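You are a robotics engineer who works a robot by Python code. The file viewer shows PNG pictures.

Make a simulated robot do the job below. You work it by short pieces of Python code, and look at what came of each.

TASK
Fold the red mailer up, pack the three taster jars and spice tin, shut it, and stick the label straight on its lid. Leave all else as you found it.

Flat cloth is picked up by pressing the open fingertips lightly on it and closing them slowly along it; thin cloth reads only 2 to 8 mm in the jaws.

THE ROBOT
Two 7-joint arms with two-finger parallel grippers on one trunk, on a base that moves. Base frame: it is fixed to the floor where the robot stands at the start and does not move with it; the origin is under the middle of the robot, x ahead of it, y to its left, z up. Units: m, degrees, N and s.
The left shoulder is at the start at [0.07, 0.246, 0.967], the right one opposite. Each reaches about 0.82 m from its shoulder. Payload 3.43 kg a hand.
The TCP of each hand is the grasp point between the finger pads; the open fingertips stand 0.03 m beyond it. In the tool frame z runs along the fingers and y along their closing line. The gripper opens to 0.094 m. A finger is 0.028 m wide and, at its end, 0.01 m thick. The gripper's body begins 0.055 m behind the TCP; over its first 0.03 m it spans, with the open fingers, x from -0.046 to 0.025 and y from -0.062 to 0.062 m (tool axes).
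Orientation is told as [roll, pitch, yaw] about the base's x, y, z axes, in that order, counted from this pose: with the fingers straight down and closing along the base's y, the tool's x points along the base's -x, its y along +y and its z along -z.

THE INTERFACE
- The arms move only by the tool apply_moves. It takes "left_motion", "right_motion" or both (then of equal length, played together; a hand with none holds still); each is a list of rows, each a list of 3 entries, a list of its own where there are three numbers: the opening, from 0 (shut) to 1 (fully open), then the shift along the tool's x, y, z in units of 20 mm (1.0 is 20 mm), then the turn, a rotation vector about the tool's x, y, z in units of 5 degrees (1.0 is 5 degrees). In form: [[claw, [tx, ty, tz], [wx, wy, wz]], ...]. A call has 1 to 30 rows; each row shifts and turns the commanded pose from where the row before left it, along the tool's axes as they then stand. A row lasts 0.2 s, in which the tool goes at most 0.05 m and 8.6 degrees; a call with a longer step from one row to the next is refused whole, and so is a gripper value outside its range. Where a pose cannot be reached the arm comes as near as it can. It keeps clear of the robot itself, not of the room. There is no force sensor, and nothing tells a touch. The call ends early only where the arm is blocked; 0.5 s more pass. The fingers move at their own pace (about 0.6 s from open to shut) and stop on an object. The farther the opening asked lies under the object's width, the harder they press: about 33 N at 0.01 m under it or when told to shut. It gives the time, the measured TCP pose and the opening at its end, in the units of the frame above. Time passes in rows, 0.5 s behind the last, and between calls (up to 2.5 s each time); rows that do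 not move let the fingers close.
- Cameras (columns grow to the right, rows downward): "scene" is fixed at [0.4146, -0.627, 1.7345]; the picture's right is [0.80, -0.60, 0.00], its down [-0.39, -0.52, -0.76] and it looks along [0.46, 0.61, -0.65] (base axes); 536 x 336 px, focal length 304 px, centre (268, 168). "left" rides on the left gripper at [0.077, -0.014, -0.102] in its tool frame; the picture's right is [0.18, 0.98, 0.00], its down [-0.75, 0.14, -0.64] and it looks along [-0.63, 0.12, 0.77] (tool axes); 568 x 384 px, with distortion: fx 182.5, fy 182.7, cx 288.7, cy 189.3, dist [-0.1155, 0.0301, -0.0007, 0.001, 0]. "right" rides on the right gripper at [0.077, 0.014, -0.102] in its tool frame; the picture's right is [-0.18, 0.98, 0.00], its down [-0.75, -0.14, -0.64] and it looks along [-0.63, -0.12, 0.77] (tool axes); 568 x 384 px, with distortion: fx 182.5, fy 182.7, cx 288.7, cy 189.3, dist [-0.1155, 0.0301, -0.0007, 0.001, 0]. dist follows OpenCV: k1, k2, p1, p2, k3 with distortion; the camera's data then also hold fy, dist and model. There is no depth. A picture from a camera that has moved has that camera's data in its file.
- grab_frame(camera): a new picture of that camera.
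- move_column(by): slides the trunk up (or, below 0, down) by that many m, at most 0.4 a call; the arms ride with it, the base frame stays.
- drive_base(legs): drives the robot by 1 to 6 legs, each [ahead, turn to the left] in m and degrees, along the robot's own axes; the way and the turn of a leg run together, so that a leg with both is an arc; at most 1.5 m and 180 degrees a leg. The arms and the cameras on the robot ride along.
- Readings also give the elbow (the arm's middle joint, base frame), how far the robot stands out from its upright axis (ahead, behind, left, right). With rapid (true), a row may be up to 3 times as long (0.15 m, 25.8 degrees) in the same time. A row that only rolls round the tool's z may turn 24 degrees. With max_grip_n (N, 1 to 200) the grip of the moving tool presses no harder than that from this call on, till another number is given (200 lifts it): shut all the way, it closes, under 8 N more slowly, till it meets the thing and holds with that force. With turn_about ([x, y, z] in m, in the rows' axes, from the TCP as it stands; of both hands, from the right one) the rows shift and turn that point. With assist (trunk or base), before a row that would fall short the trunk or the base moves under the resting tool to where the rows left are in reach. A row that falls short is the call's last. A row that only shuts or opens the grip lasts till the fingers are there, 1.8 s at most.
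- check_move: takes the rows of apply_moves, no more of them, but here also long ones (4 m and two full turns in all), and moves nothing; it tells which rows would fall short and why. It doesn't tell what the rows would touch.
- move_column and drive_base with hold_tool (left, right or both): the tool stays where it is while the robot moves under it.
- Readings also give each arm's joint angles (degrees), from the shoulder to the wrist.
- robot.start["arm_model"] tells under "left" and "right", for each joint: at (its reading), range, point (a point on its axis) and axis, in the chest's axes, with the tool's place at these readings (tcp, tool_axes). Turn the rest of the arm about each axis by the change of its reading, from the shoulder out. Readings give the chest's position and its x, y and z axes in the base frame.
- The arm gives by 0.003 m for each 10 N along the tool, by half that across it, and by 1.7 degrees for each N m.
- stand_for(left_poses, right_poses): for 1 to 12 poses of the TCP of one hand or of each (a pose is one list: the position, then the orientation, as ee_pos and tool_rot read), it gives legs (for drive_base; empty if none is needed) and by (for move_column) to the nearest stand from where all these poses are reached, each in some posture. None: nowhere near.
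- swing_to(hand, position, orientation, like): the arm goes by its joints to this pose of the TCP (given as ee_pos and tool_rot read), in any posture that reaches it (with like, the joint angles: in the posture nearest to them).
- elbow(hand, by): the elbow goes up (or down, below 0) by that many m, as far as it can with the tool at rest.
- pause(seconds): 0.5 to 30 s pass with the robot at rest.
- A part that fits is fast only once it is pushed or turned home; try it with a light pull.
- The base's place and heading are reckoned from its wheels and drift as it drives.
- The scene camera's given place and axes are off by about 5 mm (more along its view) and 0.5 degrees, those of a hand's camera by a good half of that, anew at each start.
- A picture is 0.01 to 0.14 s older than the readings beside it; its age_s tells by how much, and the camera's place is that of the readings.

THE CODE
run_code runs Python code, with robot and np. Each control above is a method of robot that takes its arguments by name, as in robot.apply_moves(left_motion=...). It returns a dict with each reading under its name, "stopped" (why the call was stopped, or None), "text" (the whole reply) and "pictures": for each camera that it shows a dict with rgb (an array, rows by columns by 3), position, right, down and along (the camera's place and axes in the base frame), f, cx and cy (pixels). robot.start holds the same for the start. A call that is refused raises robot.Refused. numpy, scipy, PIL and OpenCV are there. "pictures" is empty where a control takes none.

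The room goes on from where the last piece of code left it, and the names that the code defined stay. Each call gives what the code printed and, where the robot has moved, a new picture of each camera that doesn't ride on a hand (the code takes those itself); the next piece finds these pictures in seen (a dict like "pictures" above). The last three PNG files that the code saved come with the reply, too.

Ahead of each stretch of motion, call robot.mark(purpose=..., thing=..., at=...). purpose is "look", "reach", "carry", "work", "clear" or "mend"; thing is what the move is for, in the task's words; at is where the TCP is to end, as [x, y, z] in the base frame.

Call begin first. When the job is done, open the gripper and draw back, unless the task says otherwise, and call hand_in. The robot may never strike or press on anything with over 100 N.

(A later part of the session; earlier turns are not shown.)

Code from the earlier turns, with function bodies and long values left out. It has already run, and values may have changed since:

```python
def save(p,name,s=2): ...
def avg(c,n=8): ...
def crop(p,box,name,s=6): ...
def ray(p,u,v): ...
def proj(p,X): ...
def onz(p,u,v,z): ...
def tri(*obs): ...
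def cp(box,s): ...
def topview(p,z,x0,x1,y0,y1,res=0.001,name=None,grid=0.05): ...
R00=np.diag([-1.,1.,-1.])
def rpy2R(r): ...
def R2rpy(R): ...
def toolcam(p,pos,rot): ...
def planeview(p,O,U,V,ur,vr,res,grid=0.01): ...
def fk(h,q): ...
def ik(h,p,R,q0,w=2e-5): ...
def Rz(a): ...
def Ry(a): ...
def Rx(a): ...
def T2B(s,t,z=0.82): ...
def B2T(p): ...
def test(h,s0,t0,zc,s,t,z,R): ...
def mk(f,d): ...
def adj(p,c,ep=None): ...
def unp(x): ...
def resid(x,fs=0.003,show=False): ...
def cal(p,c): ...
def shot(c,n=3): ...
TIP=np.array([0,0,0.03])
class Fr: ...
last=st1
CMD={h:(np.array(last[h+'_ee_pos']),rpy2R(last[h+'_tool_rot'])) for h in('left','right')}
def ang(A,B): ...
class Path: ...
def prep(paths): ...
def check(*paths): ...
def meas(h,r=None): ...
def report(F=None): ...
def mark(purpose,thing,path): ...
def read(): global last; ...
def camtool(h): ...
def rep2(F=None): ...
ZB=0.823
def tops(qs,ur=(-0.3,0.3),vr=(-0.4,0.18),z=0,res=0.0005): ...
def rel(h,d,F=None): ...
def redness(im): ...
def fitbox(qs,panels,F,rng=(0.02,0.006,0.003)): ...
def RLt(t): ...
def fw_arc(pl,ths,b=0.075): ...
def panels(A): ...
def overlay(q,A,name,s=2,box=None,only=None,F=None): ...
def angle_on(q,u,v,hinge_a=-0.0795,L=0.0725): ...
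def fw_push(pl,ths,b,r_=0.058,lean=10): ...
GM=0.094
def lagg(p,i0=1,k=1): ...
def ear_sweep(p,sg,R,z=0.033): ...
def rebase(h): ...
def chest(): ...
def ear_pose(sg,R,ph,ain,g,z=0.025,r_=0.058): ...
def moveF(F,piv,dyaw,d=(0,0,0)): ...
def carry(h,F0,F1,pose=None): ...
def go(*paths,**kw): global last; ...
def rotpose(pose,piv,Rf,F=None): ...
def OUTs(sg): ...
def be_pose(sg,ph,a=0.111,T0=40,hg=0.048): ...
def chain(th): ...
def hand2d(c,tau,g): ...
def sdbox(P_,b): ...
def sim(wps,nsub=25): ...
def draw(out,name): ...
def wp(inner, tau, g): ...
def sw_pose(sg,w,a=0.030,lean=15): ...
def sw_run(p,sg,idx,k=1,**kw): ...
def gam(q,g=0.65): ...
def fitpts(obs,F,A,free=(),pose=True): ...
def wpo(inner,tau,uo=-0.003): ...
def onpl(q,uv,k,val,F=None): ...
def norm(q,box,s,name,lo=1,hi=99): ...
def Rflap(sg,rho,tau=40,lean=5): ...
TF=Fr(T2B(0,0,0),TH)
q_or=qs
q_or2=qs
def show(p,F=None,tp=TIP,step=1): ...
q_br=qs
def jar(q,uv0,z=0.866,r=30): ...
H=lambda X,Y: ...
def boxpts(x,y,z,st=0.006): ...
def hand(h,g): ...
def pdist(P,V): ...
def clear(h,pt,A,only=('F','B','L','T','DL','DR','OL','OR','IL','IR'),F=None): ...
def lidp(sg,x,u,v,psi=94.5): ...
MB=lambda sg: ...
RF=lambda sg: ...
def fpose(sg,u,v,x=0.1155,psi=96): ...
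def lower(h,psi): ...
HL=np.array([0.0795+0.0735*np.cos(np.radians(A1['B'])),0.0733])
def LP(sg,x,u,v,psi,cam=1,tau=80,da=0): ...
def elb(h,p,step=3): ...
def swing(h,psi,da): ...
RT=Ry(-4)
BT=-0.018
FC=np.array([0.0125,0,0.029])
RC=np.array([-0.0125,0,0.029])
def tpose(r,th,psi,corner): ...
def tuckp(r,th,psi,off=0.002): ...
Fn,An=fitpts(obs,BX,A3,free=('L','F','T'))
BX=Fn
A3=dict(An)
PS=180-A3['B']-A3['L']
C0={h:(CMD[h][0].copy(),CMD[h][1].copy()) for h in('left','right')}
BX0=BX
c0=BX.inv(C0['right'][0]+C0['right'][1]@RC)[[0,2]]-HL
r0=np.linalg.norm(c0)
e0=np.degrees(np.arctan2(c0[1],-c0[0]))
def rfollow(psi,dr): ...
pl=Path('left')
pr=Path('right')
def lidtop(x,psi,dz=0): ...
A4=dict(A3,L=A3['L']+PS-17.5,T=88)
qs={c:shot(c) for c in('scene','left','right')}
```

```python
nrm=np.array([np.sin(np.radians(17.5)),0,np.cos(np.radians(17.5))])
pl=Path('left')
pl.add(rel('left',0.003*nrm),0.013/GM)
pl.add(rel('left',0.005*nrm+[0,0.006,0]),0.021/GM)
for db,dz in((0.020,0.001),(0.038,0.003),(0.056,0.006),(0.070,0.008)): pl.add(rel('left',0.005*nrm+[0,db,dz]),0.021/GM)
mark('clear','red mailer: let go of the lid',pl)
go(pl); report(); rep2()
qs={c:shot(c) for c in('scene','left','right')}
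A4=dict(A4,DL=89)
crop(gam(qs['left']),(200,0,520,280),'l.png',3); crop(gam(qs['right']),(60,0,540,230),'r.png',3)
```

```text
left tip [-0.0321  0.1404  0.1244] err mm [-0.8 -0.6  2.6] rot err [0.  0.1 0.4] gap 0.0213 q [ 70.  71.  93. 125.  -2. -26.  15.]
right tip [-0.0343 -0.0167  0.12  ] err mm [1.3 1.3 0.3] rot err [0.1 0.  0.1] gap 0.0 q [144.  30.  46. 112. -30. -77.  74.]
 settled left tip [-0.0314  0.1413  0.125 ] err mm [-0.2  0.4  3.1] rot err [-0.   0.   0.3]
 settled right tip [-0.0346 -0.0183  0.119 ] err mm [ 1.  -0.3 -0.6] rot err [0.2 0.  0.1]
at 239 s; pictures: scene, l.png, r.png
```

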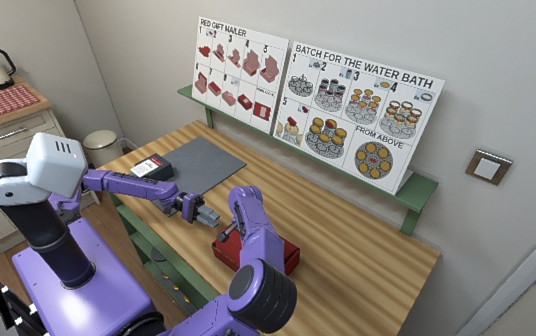

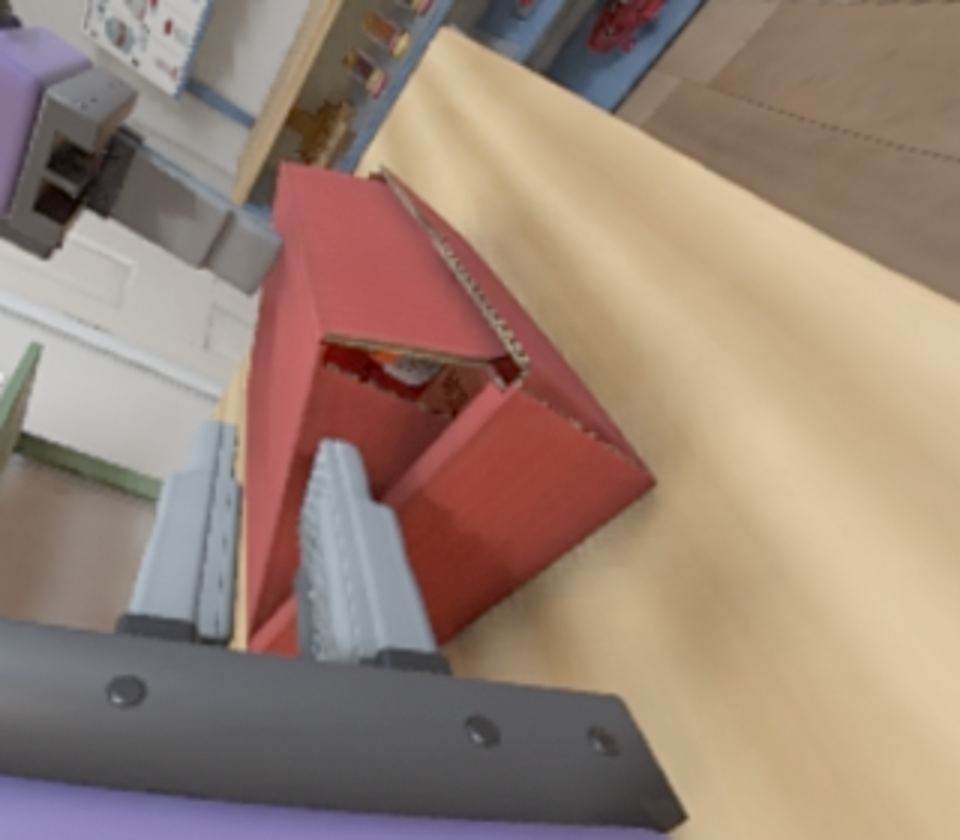

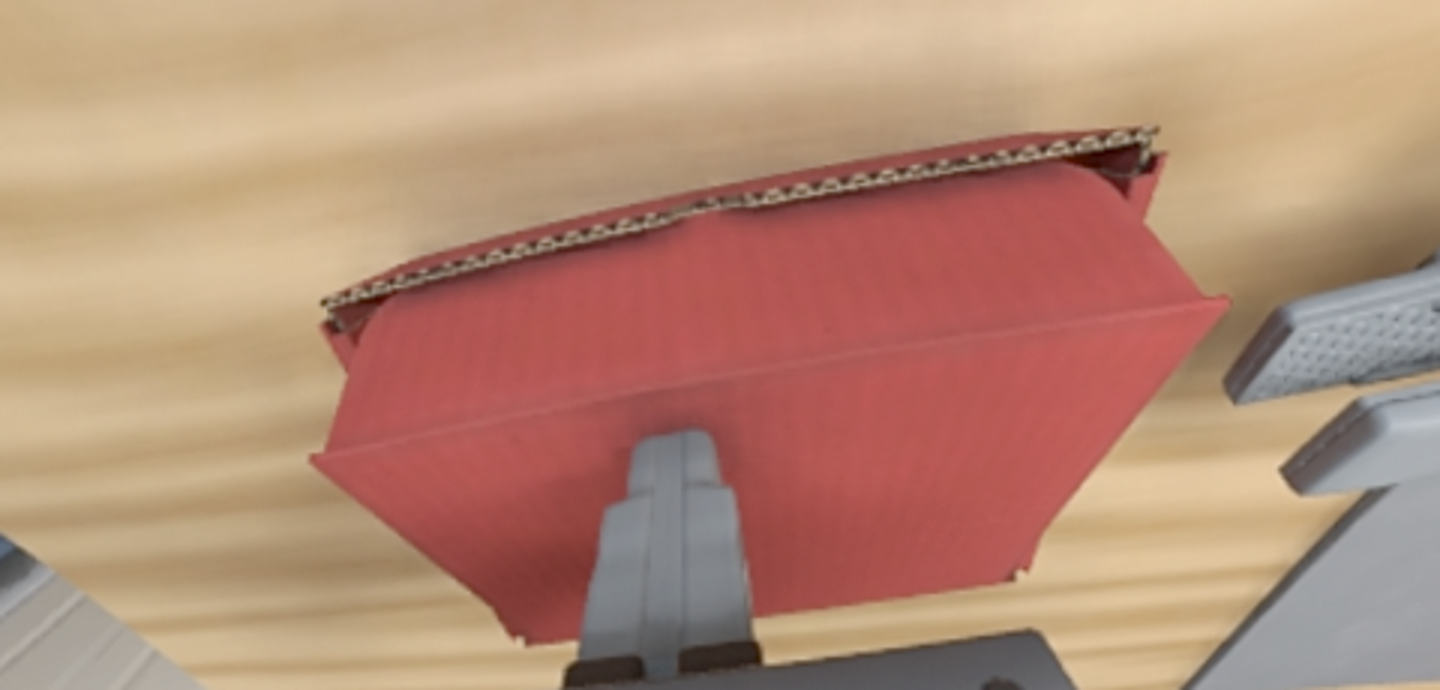

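```python
pr=Path('right')
for ps in(14,9,4,1,-0.5): pr.add(lidtop(0.140,ps,0.0))
mark('work','red mailer: press the lid shut',pr)
go(pr); report(); rep2()
qs={c:shot(c) for c in('scene','left','right')}
crop(gam(qs['left']),(200,0,520,280),'l.png',3); crop(gam(qs['right']),(20,0,560,230),'r.png',2)
```

```text
left tip [-0.0322  0.1399  0.1245] err mm [-1.  -1.   2.7] rot err [0.  0.1 0.3] gap 0.0213 q [ 70.  71.  93. 125.  -2. -26.  15.]
right tip [-0.0422 -0.0169  0.0745] err mm [0.6 1.1 0. ] rot err [0.1 0.  0.1] gap 0.0 q [141.  29.  44. 116. -38. -70.  76.]
 settled left tip [-0.0316  0.1408  0.1251] err mm [-0.4 -0.1  3.2] rot err [-0.  -0.   0.3]
 settled right tip [-0.0413 -0.0177  0.074 ] err mm [ 1.6  0.3 -0.4] rot err [0.  0.1 0.1]
at 240 s; pictures: scene, l.png, r.png
```

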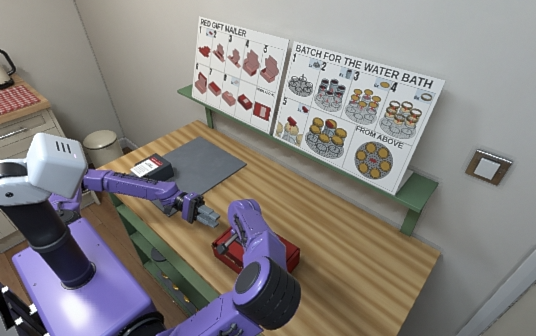

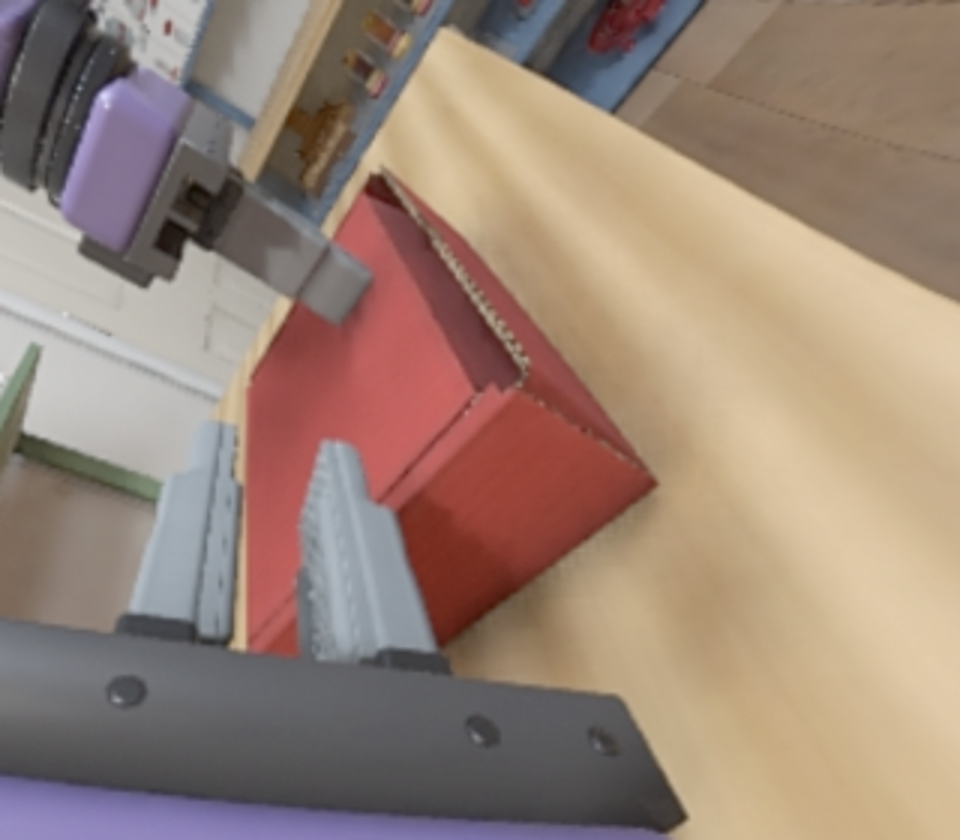

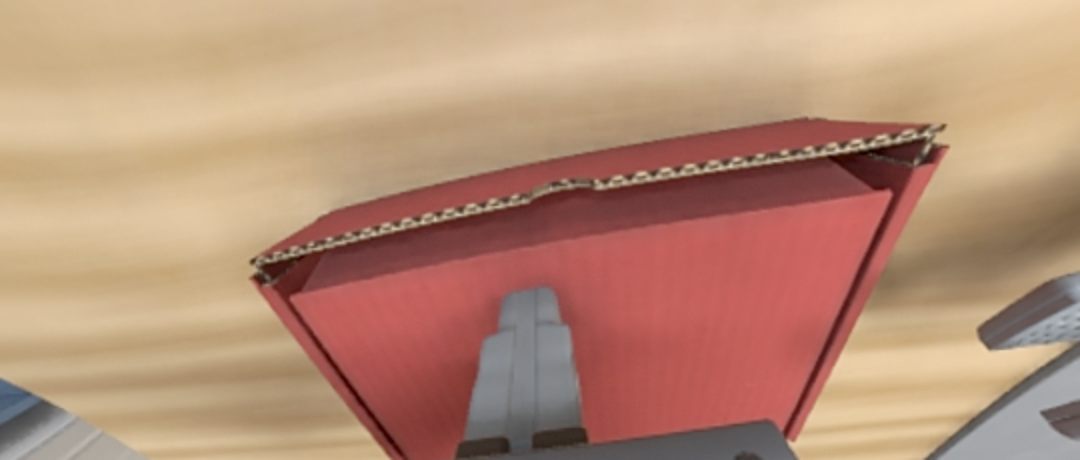

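```python
qs=shot('scene'); ql=shot('left'); qr=shot('right')
save(qs,'s.png',2); save(ql,'l.png',2); save(qr,'r.png',2)
report(BX)
```

```text
left tip [-0.0322  0.1399  0.1245] err mm [-1.  -1.   2.7] rot err [0.  0.1 0.3] gap 0.0213 q [ 70.  71.  93. 125.  -2. -26.  15.]
right tip [-0.0422 -0.0169  0.0745] err mm [0.6 1.1 0. ] rot err [0.1 0.  0.1] gap 0.0 q [141.  29.  44. 116. -38. -70.  76.]
at 240 s; pictures: s.png, l.png, r.png
```

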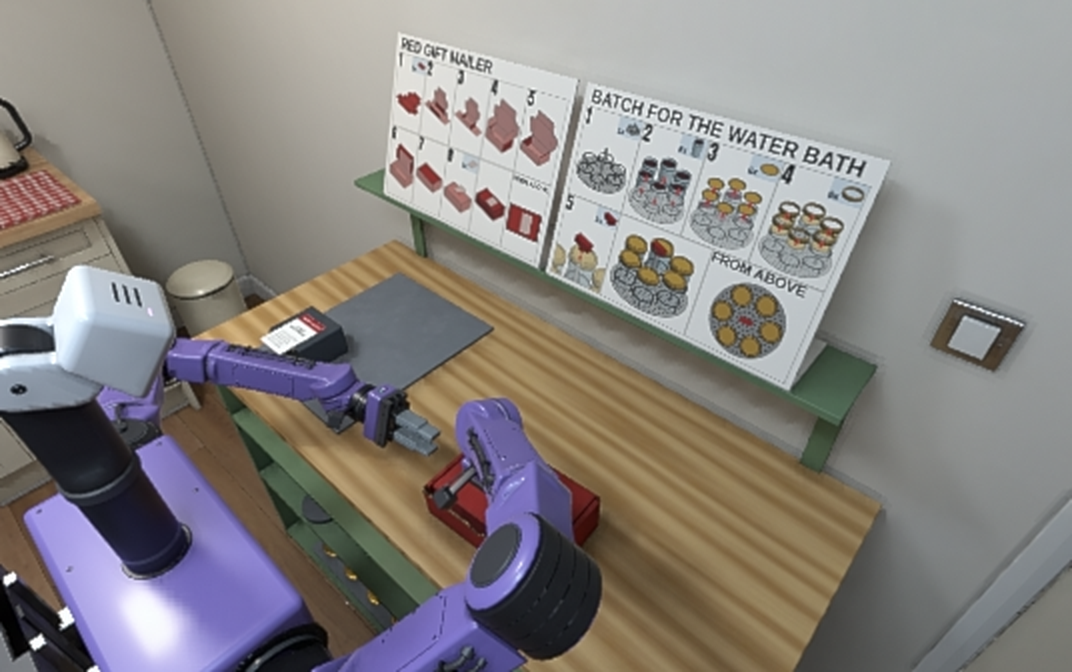

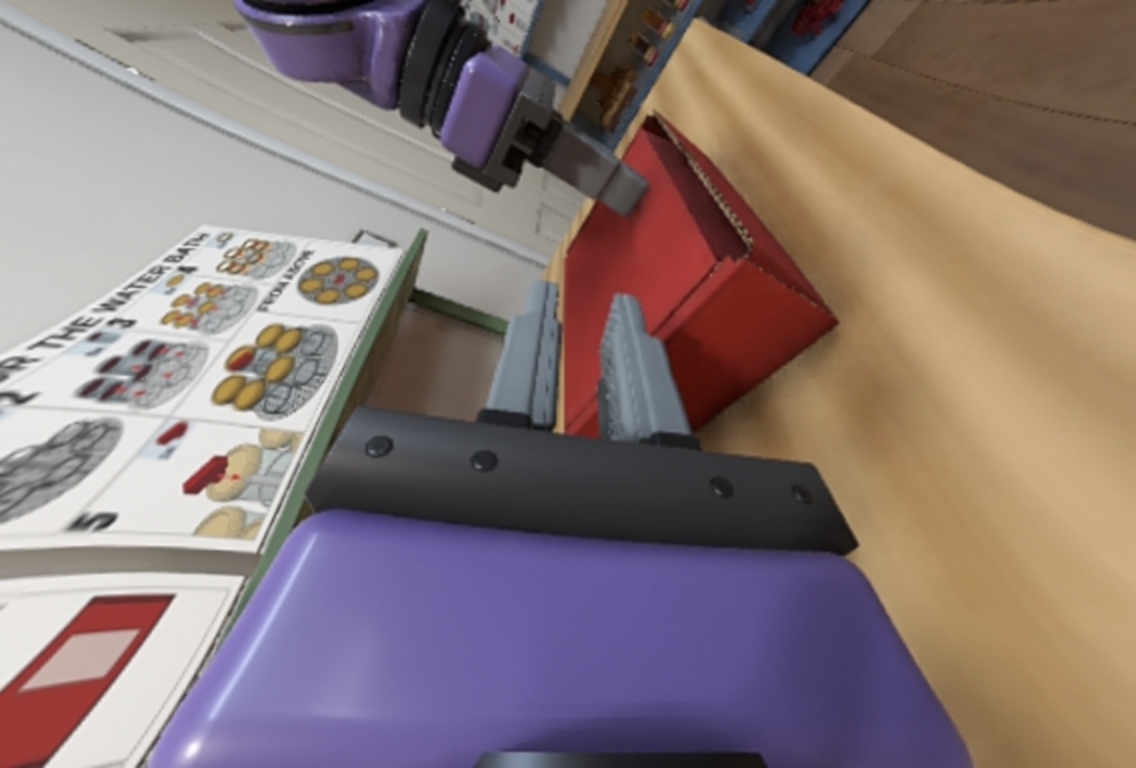

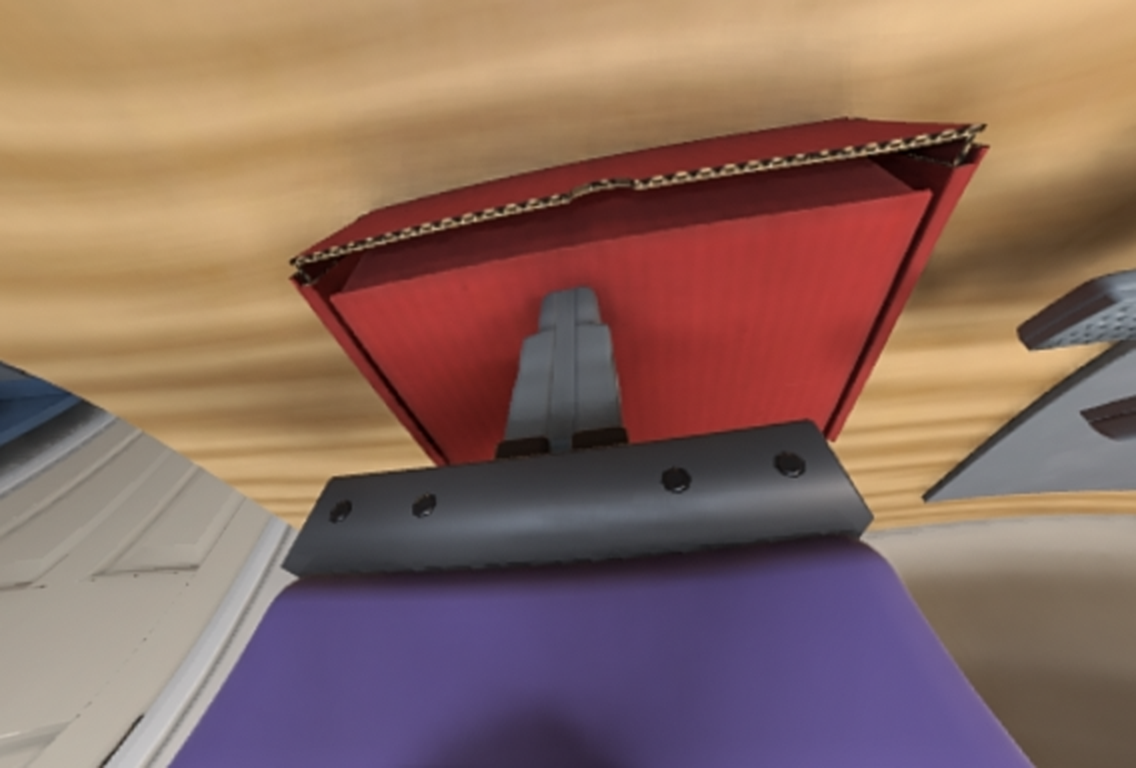

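```python
p0,R0=CMD['right']
p=Path('right'); p.to((p0+[0,0,-0.002],R0),n=1).wait(2)
mark('work','lid of the red mailer',p); go(p)
p=Path('right'); p.to((p0+BX.R@np.array([0.004,0,0.045]),R0),n=4)
mark('clear','lid of the red mailer',p); go(p)
report(BX)
qs=shot('scene'); ql=shot('left'); qr=shot('right')
crop(qs,(190,200,330,300),'s.png',6); save(ql,'l.png',2); save(qr,'r.png',2)
```

```text
left tip [-0.032   0.1399  0.1244] err mm [-0.8 -1.   2.6] rot err [0.  0.1 0.3] gap 0.0213 q [ 71.  71.  93. 125.  -2. -26.  15.]
right tip [-0.0376 -0.0191  0.1206] err mm [ 1.2 -1.1  1.1] rot err [0.1 0.1 0.1] gap 0.0 q [145.  30.  46. 114. -30. -77.  75.]
at 242 s; pictures: scene, s.png, l.png, r.png
```

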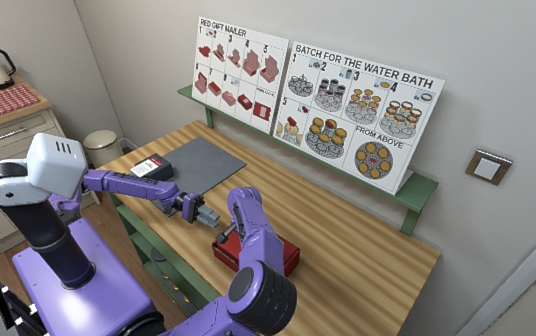

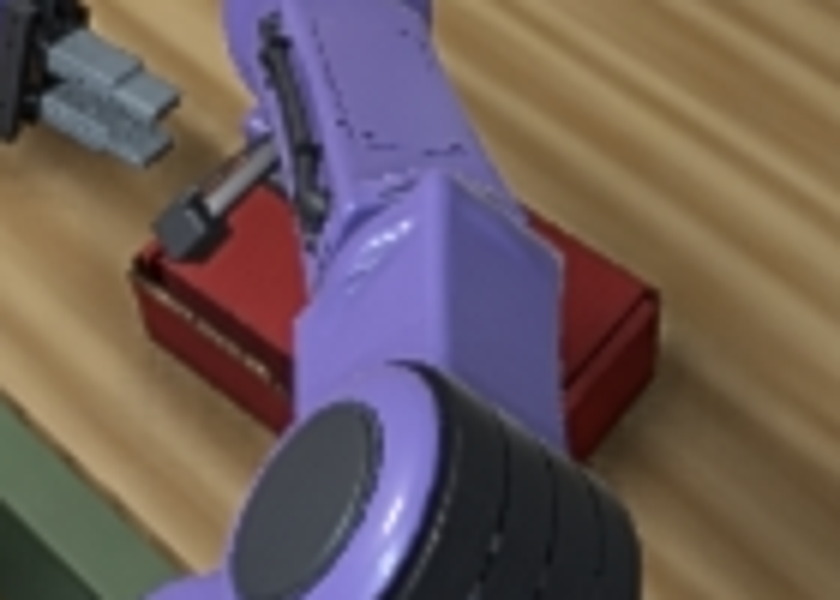

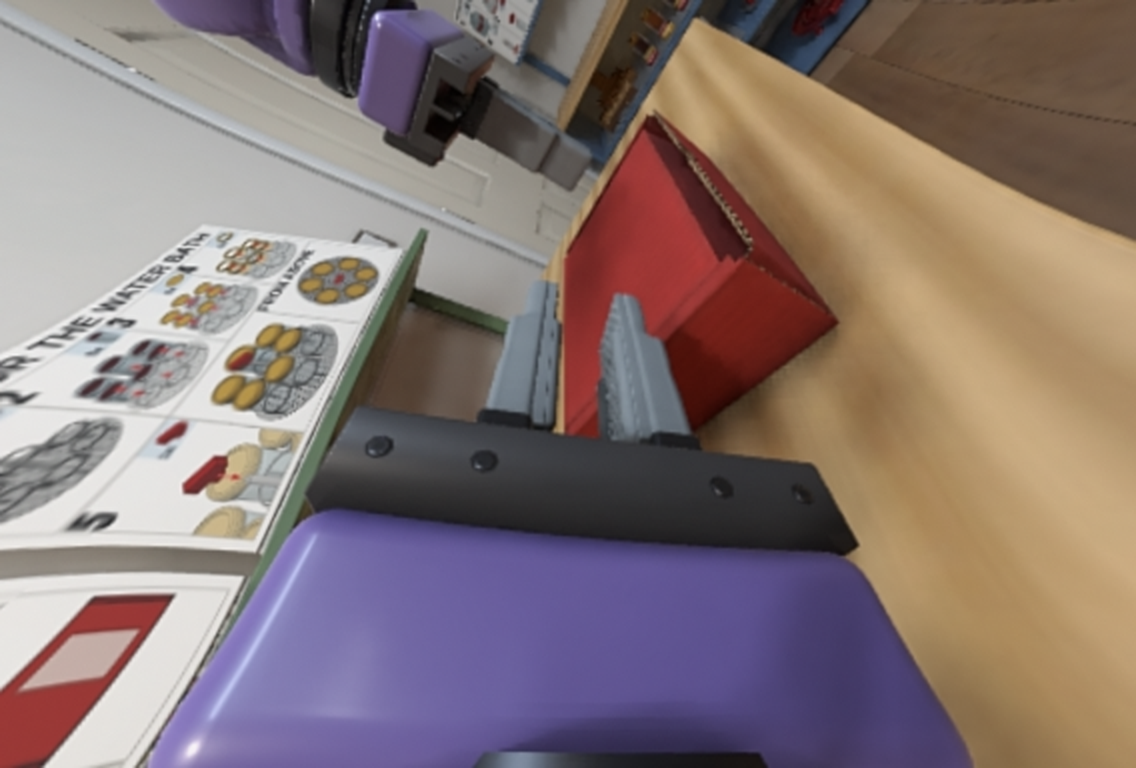

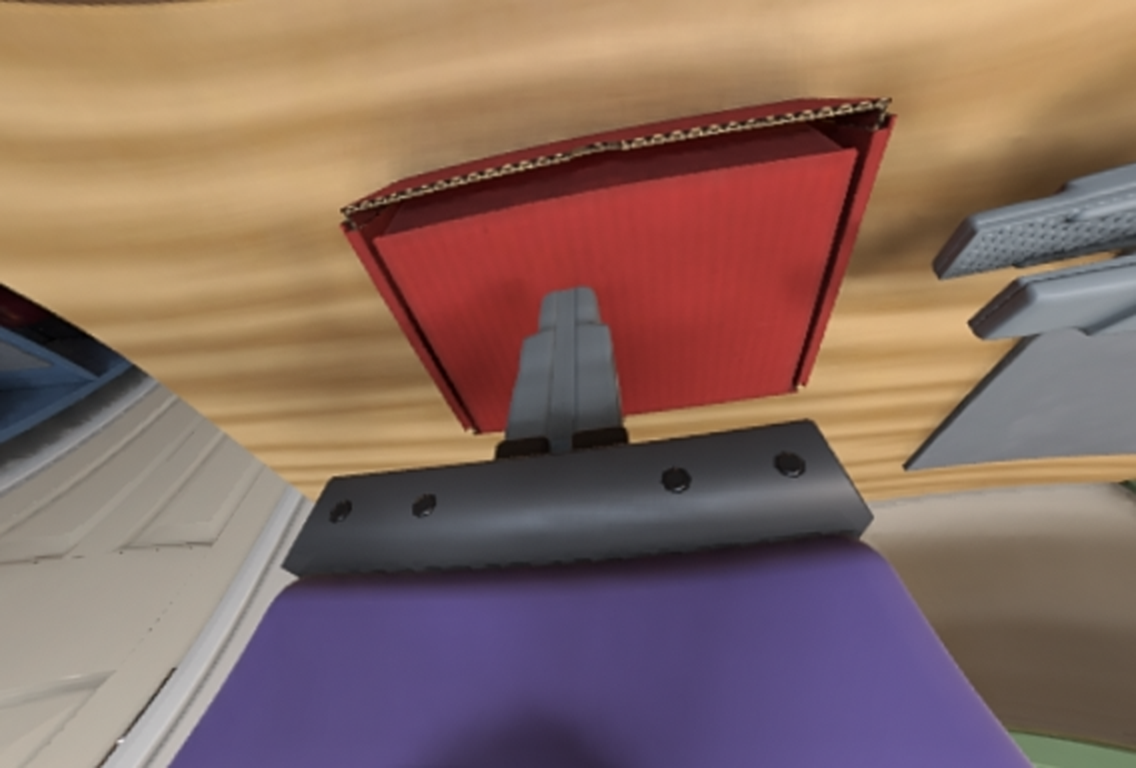

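```python
q_l1,q_r1,q_s1=ql,qr,qs
crop(gam(ql,0.7) if False else ql,(300,40,430,180),'l.png',7); crop(qr,(380,35,470,215),'r.png',6); crop(qr,(155,85,260,230),'r2.png',7)
```

```text
at 242 s; pictures: l.png, r.png, r2.png
```

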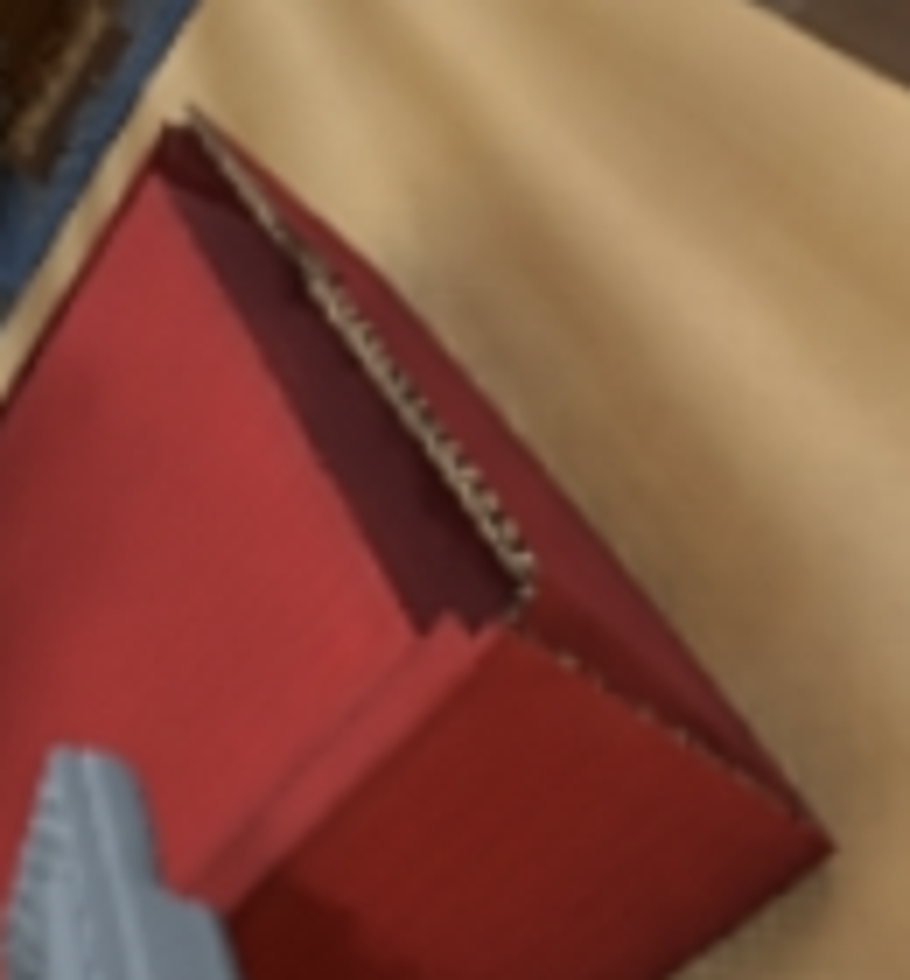

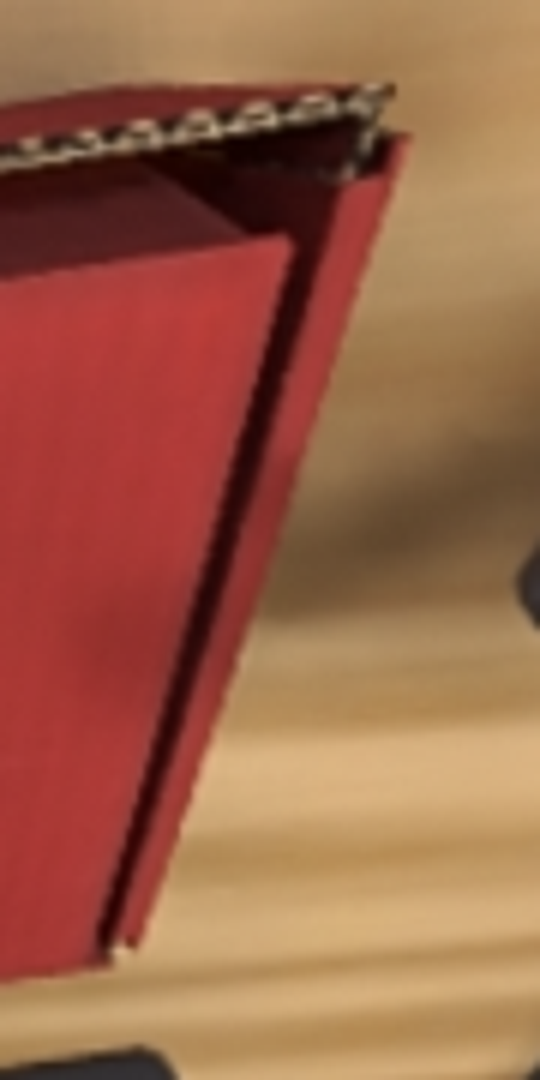

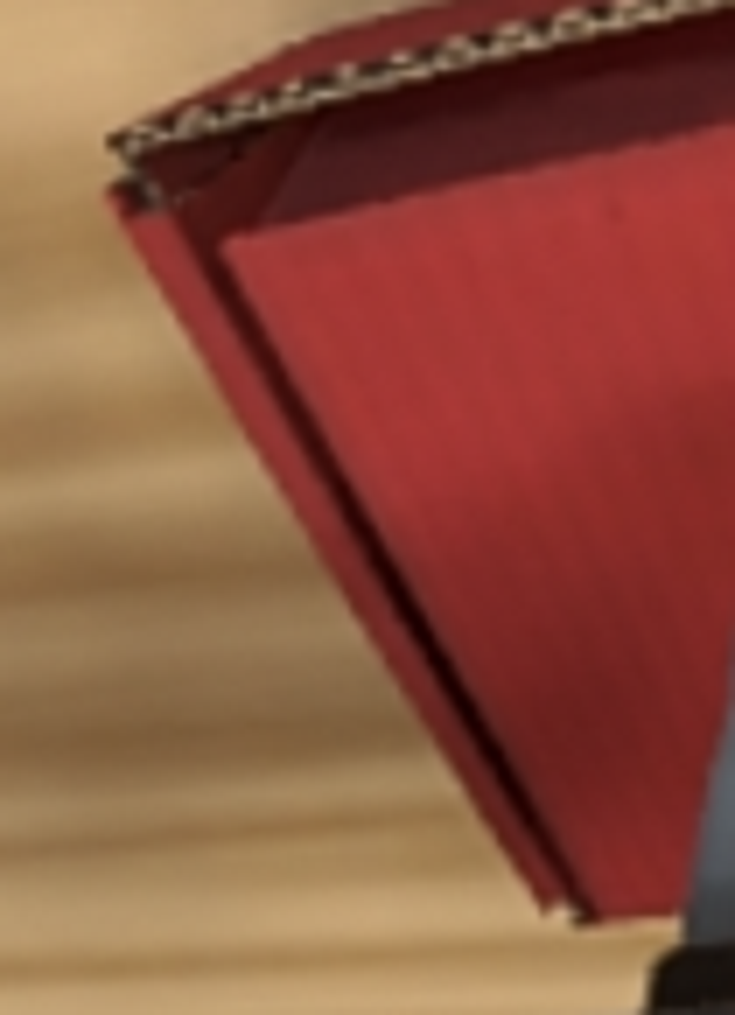

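```python
cl=lambda x,y:(300+x/7-.5,40+y/7-.5); c1=lambda x,y:(380+x/6-.5,35+y/6-.5); c2=lambda x,y:(155+x/7-.5,85+y/7-.5)
for nm,a,b in [('lid FL',cl(423,638),c1(295,235)),('lid FR',cl(157,172),c2(219,238)),('wall FL',cl(503,622),c1(411,134)),('wall FR',cl(165,124),c2(106,192)),('inner FL',cl(446,610),c1(338,182)),('front FL',cl(535,580),c1(395,88)),('front FR',cl(190,103),c2(106,143))]:
    X,r=tri((q_l1,*a),(q_r1,*b)); print(nm,(BX.inv(X)*1000).round(1),np.round(r,4))
for z in (0.075,0.078):
  for nm,b in [('lid FL',c1(295,235)),('lid FR',c2(219,238)),('lid BL',c1(100,965)),('lid BR',c2(598,921)),('wall BL',c1(137,950)),('wall BR',c2(545,916)),('wall FL',c1(411,134)),('wall FR',c2(106,192))]:
    print(z,nm,(BX.inv(onz(q_r1,*b,ZB+z))*1000).round(1))
```

```text
lid FL [-71.2 113.1  71.2] [0.0004 0.0004]
lid FR [ -74.2 -111.8   71.9] [0.0004 0.0004]
wall FL [-81.5 124.8  72.2] [0.0001 0.0001]
wall FR [ -83.9 -123.    73.5] [0.0001 0.0001]
inner FL [-77.2 116.   73.3] [0.0002 0.0002]
front FL [-86.9 121.7  70.6] [0.0001 0.0001]
front FR [ -90.3 -120.2   71.6] [0.0008 0.0008]
0.075 lid FL [-71.9 110.7  75. ]
0.075 lid FR [ -74.7 -109.9   75. ]
0.075 lid BL [ 79.5 112.8  75. ]
0.075 lid BR [  78.1 -113.6   75. ]
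0.075 wall BL [ 76.2 120.7  75. ]
0.075 wall BR [  74.3 -124.3   75. ]
0.075 wall FL [-82.  122.8  75. ]
0.075 wall FR [ -84.3 -121.9   75. ]
0.078 lid FL [-72.8 108.7  78. ]
0.078 lid FR [ -75.5 -107.9   78. ]
0.078 lid BL [ 75.9 110.8  78. ]
0.078 lid BR [  74.5 -111.6   78. ]
0.078 wall BL [ 72.6 118.5  78. ]
0.078 wall BR [  70.7 -122.1   78. ]
0.078 wall FL [-82.7 120.5  78. ]
0.078 wall FR [ -85.  -119.7   78. ]
at 242 s; pictures: none, as the robot has not moved
```

```python
save(q_br['left'],'a.png',2); save(q_or['left'],'b.png',2); crop(q_s1,(120,140,190,195),'s.png',12)
```

```text
at 242 s; pictures: a.png, b.png, s.png
```

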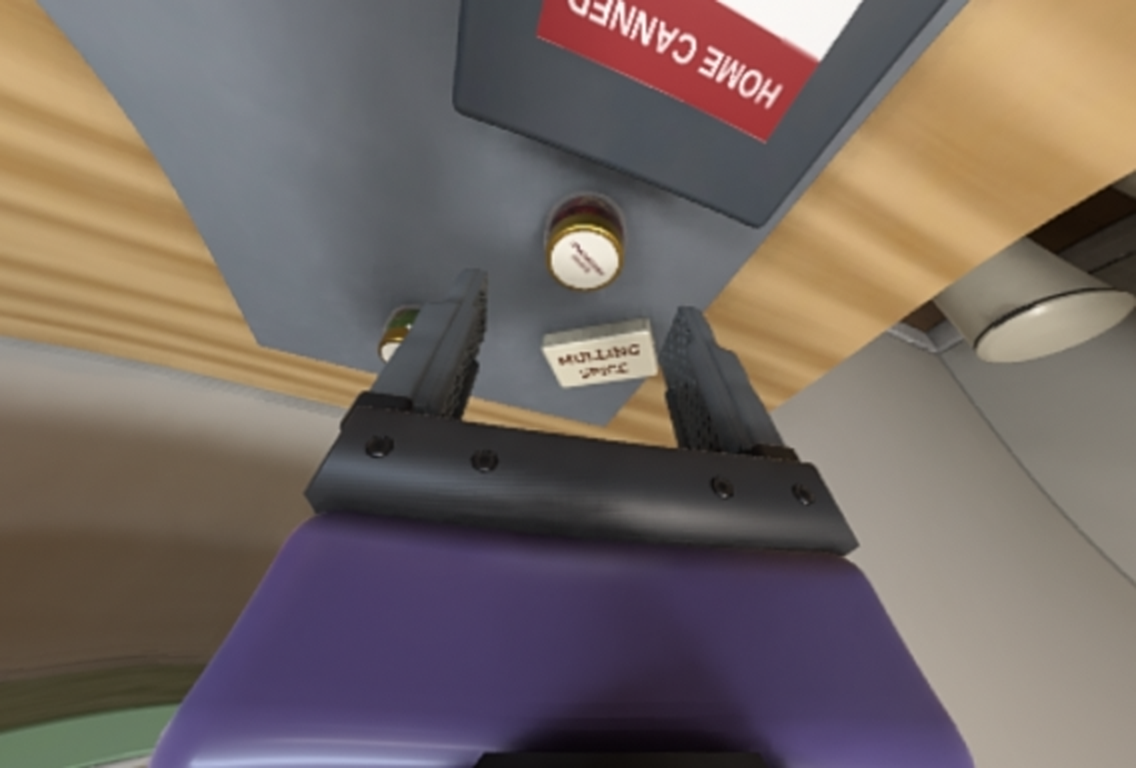

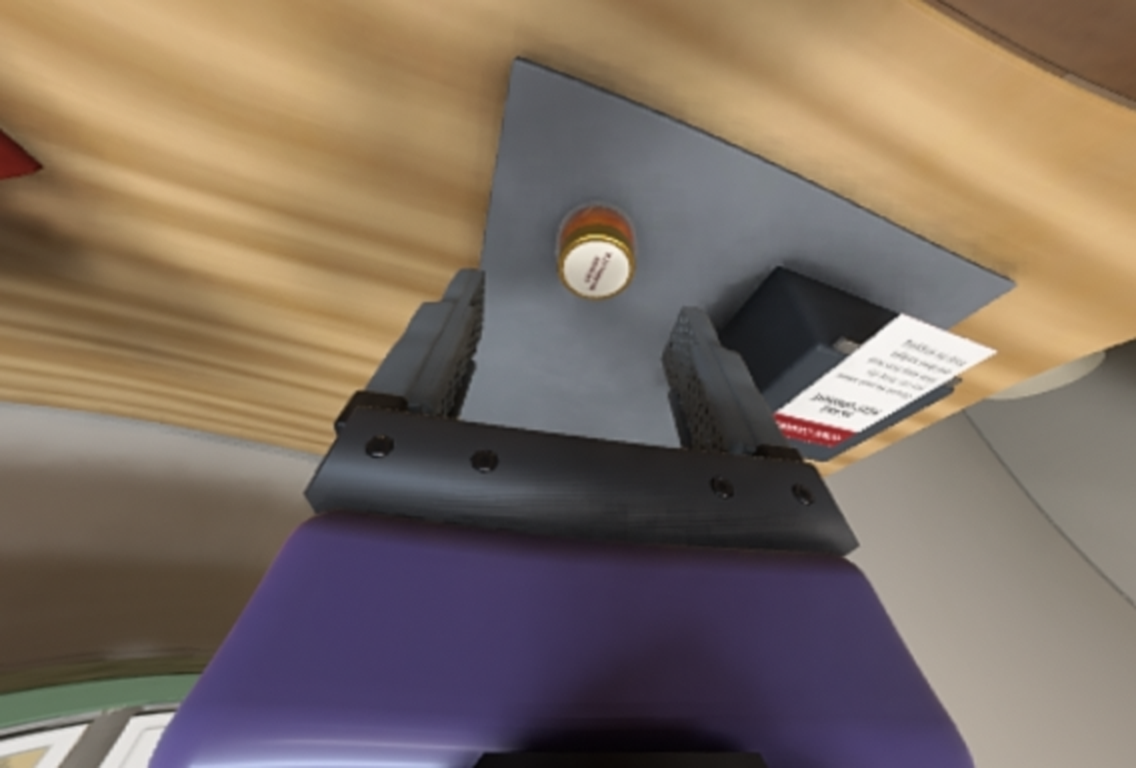

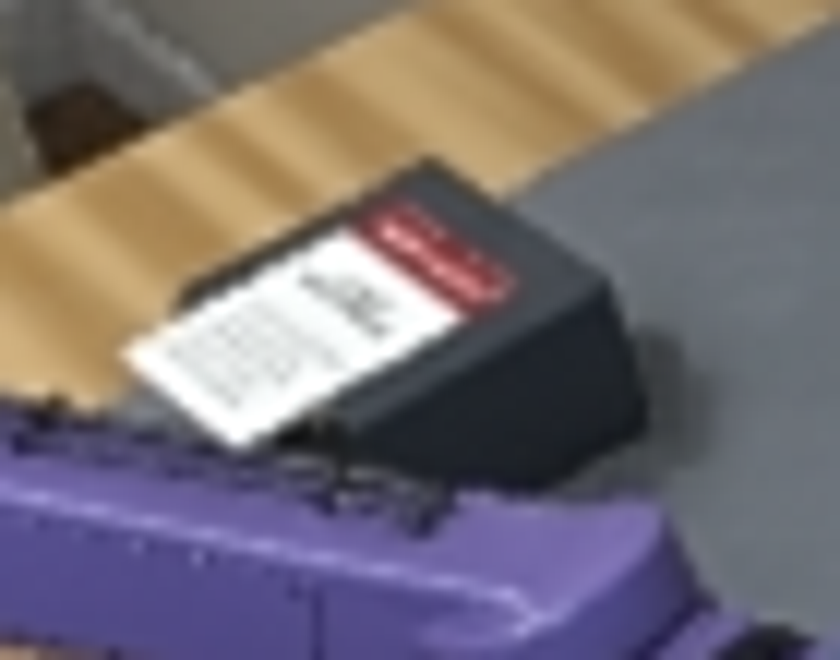

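```python
crop(q_or['left'],(350,120,520,245),'a.png',6); crop(q_or2['left'],(330,60,568,260),'b.png',4)
print(CMD['left'][1].T@TF.R, TF.inv(CMD['left'][0]))
am=robot.start['arm_model']['left']; print([j['range'] for j in am['joints']] if 'joints' in am else am)
print(last['text'])
```

```text
[[-0.9324 -0.2079  0.2957]
 [-0.3104  0.0409 -0.9497]
 [ 0.1854 -0.9773 -0.1026]] [ 0.1215 -0.0629  0.9479]
{'at': [169.6, 7.4, 34.81, 98.84, 15.08, -91.93, 63.82], 'range': [[-66.0, 170.0], [-23.0, 147.0], [-147.0, 147.0], [2.0, 144.0], [-164.0, 164.0], [-164.0, 164.0], [-172.0, 172.0]], 'point': [[0.0699, 0.1771, 0.0001], [0.0699, 0.2463, 0.0001], [0.0854, 0.2575, 0.0848], [0.146, 0.2668, 0.2802], [0.2389, 0.206, 0.2844], [0.4171, 0.0743, 0.2333], [0.4171, 0.0743, 0.1783]], 'axis': [[0.0, -1.0, 0.0], [-0.9836, 0.0, 0.1804], [-0.1789, -0.1288, -0.9754], [0.5424, 0.8142, -0.2071], [-0.7836, 0.5792, 0.2248], [-0.7772, -0.382, 0.5001], [-0.0002, 0.0001, 1.0]], 'slides': [False, False, False, False, False, False, False], 'tcp': [0.4172, 0.0743, 0.0433], 'tool_axes': [[-1.0, -0.0001, -0.0002], [-0.0001, 1.0, -0.0001], [0.0002, -0.0001, -1.0]]}
time: 242.3
left_ee_pos: [0.6509, 0.0511, 0.9505]
left_tool_rot: [-83.8, 17.3, 24.3]
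left_finger_gap: 0.0213
left_joint angles: [70.6, 70.6, 92.8, 125.4, -1.9, -26.2, 15.3]
left_elbow: [0.3263, 0.439, 1.0298]
right_ee_pos: [0.6975, -0.1318, 0.9735]
right_tool_rot: [0.1, -3.9, 15.6]
right_finger_gap: 0.0
right_joint angles: [145.1, 29.9, 45.9, 113.5, -30.3, -77.1, 74.7]
right_elbow: [0.5382, -0.4187, 1.2704]
right joints allow a turn about the tool's z of: [150.0, -310.0]
trunk travel left (down, up): [-0.648, 0.192]
robot x, y, heading: [0.2368, -0.0977, 11.3]
stands out: [0.487, 0.272, 0.576, 0.448]
chest position: [0.2389, -0.0986, 1.0673]
chest axes: [[0.9818, 0.1897, -0.0001], [-0.1897, 0.9818, -0.0001], [0.0001, 0.0001, 1.0]]
at 242 s; pictures: a.png, b.png
```

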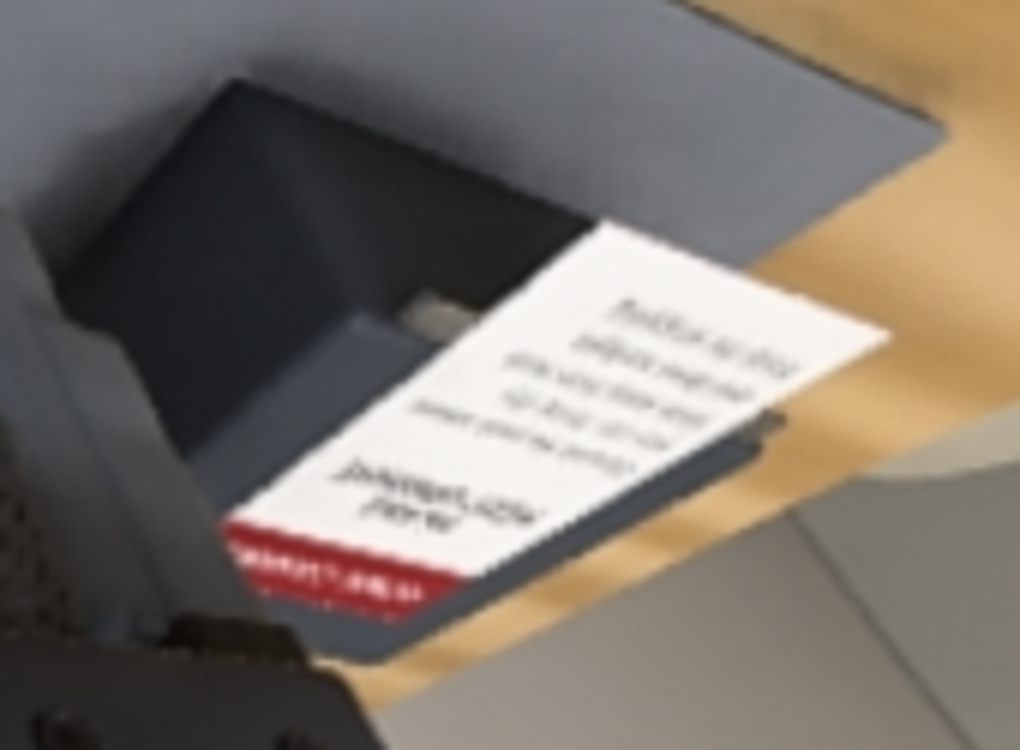

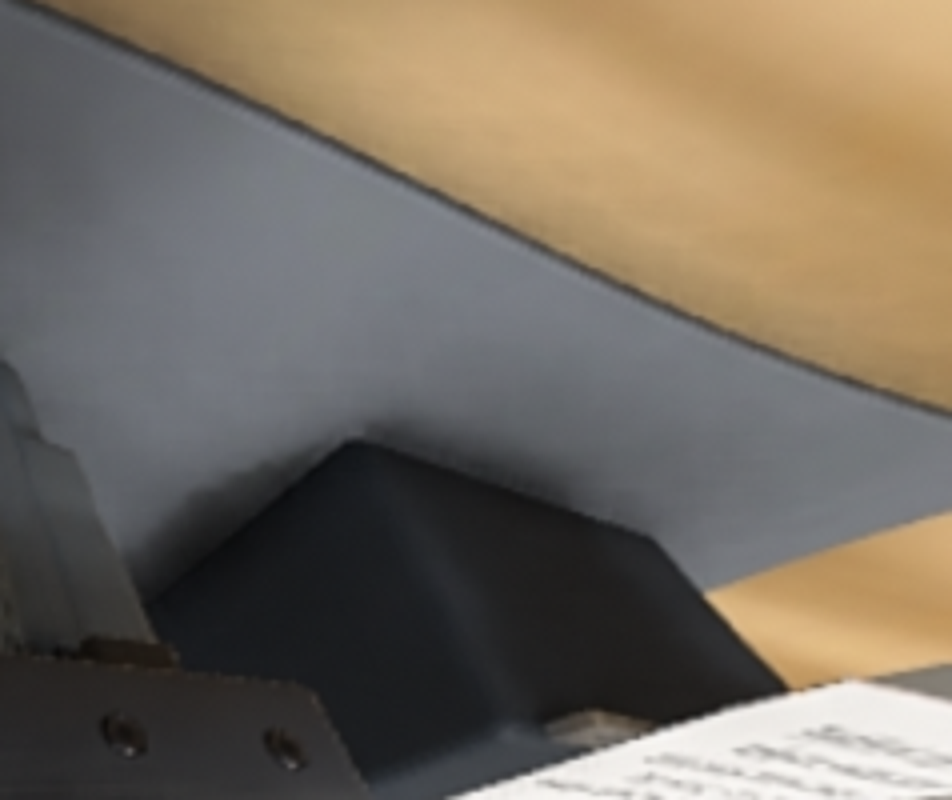

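```python
ca=cp((350,120),6); cb=cp((330,60),4); cs=cp((120,140),12)
for nm,obs in [('near R',[(q_or['left'],*ca(603,219)),(q_or2['left'],*cb(850,680))]),('near R+scene',[(q_or['left'],*ca(603,219)),(q_or2['left'],*cb(850,680)),(q_s1,*cs(238,447))]),('bar R',[(q_or['left'],*ca(428,287)),(q_or2['left'],*cb(592,707))]),('near L',[(q_or['left'],*ca(892,335)),(q_s1,*cs(120,355))])]:
    X,r=tri(*obs); print(nm,TF.inv(X).round(4),np.round(r,4))
for z in (0.903,0.905):
    for nm,uv in [('nR',ca(603,219)),('nL',ca(892,335)),('barR',ca(428,287)),('barR rear',ca(397,320)),('barL',ca(787,420)),('farL',ca(405,623))]:
        print(z,nm,TF.inv(onz(q_or['left'],*uv,z)).round(4))
def Rh(yaw,pitch,roll=0):
    # tool axes in table frame: z forward (yaw, pitch down), y down, x to the right
    z=np.array([1,0,0.]); y=np.array([0,0,-1.]); x=np.cross(y,z)
    return Rz(yaw)@Ry(pitch)@Rx(roll)@np.c_[x,y,z]
print(Rh(0,0))
c=np.array(last['chest position']); Rc=np.array(last['chest axes']).T
q0=np.array(last['left_joint angles'],float)
for gy in (0,-15,-30,-45):
    for nm,pose in [('grip',TF.pose((0.104,0.402,0.905),Rh(gy,0)@R00.T)),('pre',TF.pose(np.array((0.104,0.402,0.905))-0.06*Rh(gy,0)[:,2],Rh(gy,0)@R00.T)),('place',BX.pose((-0.033,0,0.088),Ry(8)@Rh(gy,0)@R00.T))]:
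        q,e=ik('left',Rc.T@(pose[0]-c),Rc.T@pose[1],q0); pts=fk('left',q)[2]
        print(gy,nm,q.round(),round(e,4),'elbow',TF.inv(c+Rc@pts[3]).round(2),'wrist',TF.inv(c+Rc@pts[5]).round(2))
```

```text
near R [0.0869 0.3664 0.9044] [0.0008 0.0008]
near R+scene [0.0858 0.3639 0.9052] [0.001  0.0013 0.0014]
bar R [0.1112 0.3554 0.9013] [0.0005 0.0005]
near L [0.0818 0.4345 0.9091] [0.0012 0.0012]
0.903 nR [0.0867 0.3683 0.903 ]
0.903 nL [0.0855 0.4472 0.903 ]
0.903 barR [0.1097 0.3535 0.903 ]
0.903 barR rear [0.1181 0.3551 0.903 ]
0.903 barL [0.109  0.4572 0.903 ]
0.903 farL [0.203  0.4534 0.903 ]
0.905 nR [0.0859 0.3657 0.905 ]
0.905 nL [0.0848 0.4433 0.905 ]
0.905 barR [0.1086 0.351  0.905 ]
0.905 barR rear [0.1168 0.3526 0.905 ]
0.905 barL [0.1079 0.4532 0.905 ]
0.905 farL [0.2005 0.4495 0.905 ]
[[ 0.  0.  1.]
 [-1.  0.  0.]
 [ 0. -1.  0.]]
0 grip [117. 146.  52. 123.  -7. -17. -16.] 0.0 elbow [-0.43  0.3   0.95] wrist [-0.12  0.4   0.91]
0 pre [ 94. 147.  58. 127.  40. -30. -49.] 0.0 elbow [-0.47  0.3   1.04] wrist [-0.18  0.4   0.91]
0 place [   1.  -15.  117.  108. -102.   87.  -61.] 0.0 elbow [-0.23  0.02  0.79] wrist [-0.08 -0.25  0.94]
-15 grip [106. 133.  57. 112.  16. -39. -18.] 0.0 elbow [-0.41  0.35  1.  ] wrist [-0.11  0.46  0.91]
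-15 pre [100. 141.  61. 112.  17. -49. -14.] 0.0 elbow [-0.44  0.32  1.02] wrist [-0.17  0.47  0.91]
-15 place [ 21.   4. 109. 119. -78.  94. -58.] 0.0 elbow [-0.13  0.11  0.8 ] wrist [-0.08 -0.19  0.94]
-30 grip [ 94. 120.  62.  98.  30. -63. -13.] 0.0 elbow [-0.36  0.38  1.04] wrist [-0.09  0.51  0.91]
-30 pre [ 94. 127.  63.  95.  29. -74.  -7.] 0.0 elbow [-0.39  0.37  1.04] wrist [-0.14  0.54  0.91]
-30 place [ 53.  22.  91. 126. -54.  92. -35.] 0.0 elbow [-0.02  0.19  0.9 ] wrist [-0.06 -0.14  0.94]
-45 grip [ 83. 108.  67.  83.  41. -88.  -5.] 0.0 elbow [-0.3   0.4   1.06] wrist [-0.05  0.56  0.91]
-45 pre [  87.  110.   64.   75.   44. -100.    2.] 0.0 elbow [-0.31  0.4   1.06] wrist [-0.09  0.6   0.91]
-45 place [ 58.  33.  90. 129. -41.  65. -20.] 0.0 elbow [-0.02  0.25  0.93] wrist [-0.03 -0.09  0.93]
at 242 s; pictures: none, as the robot has not moved
```

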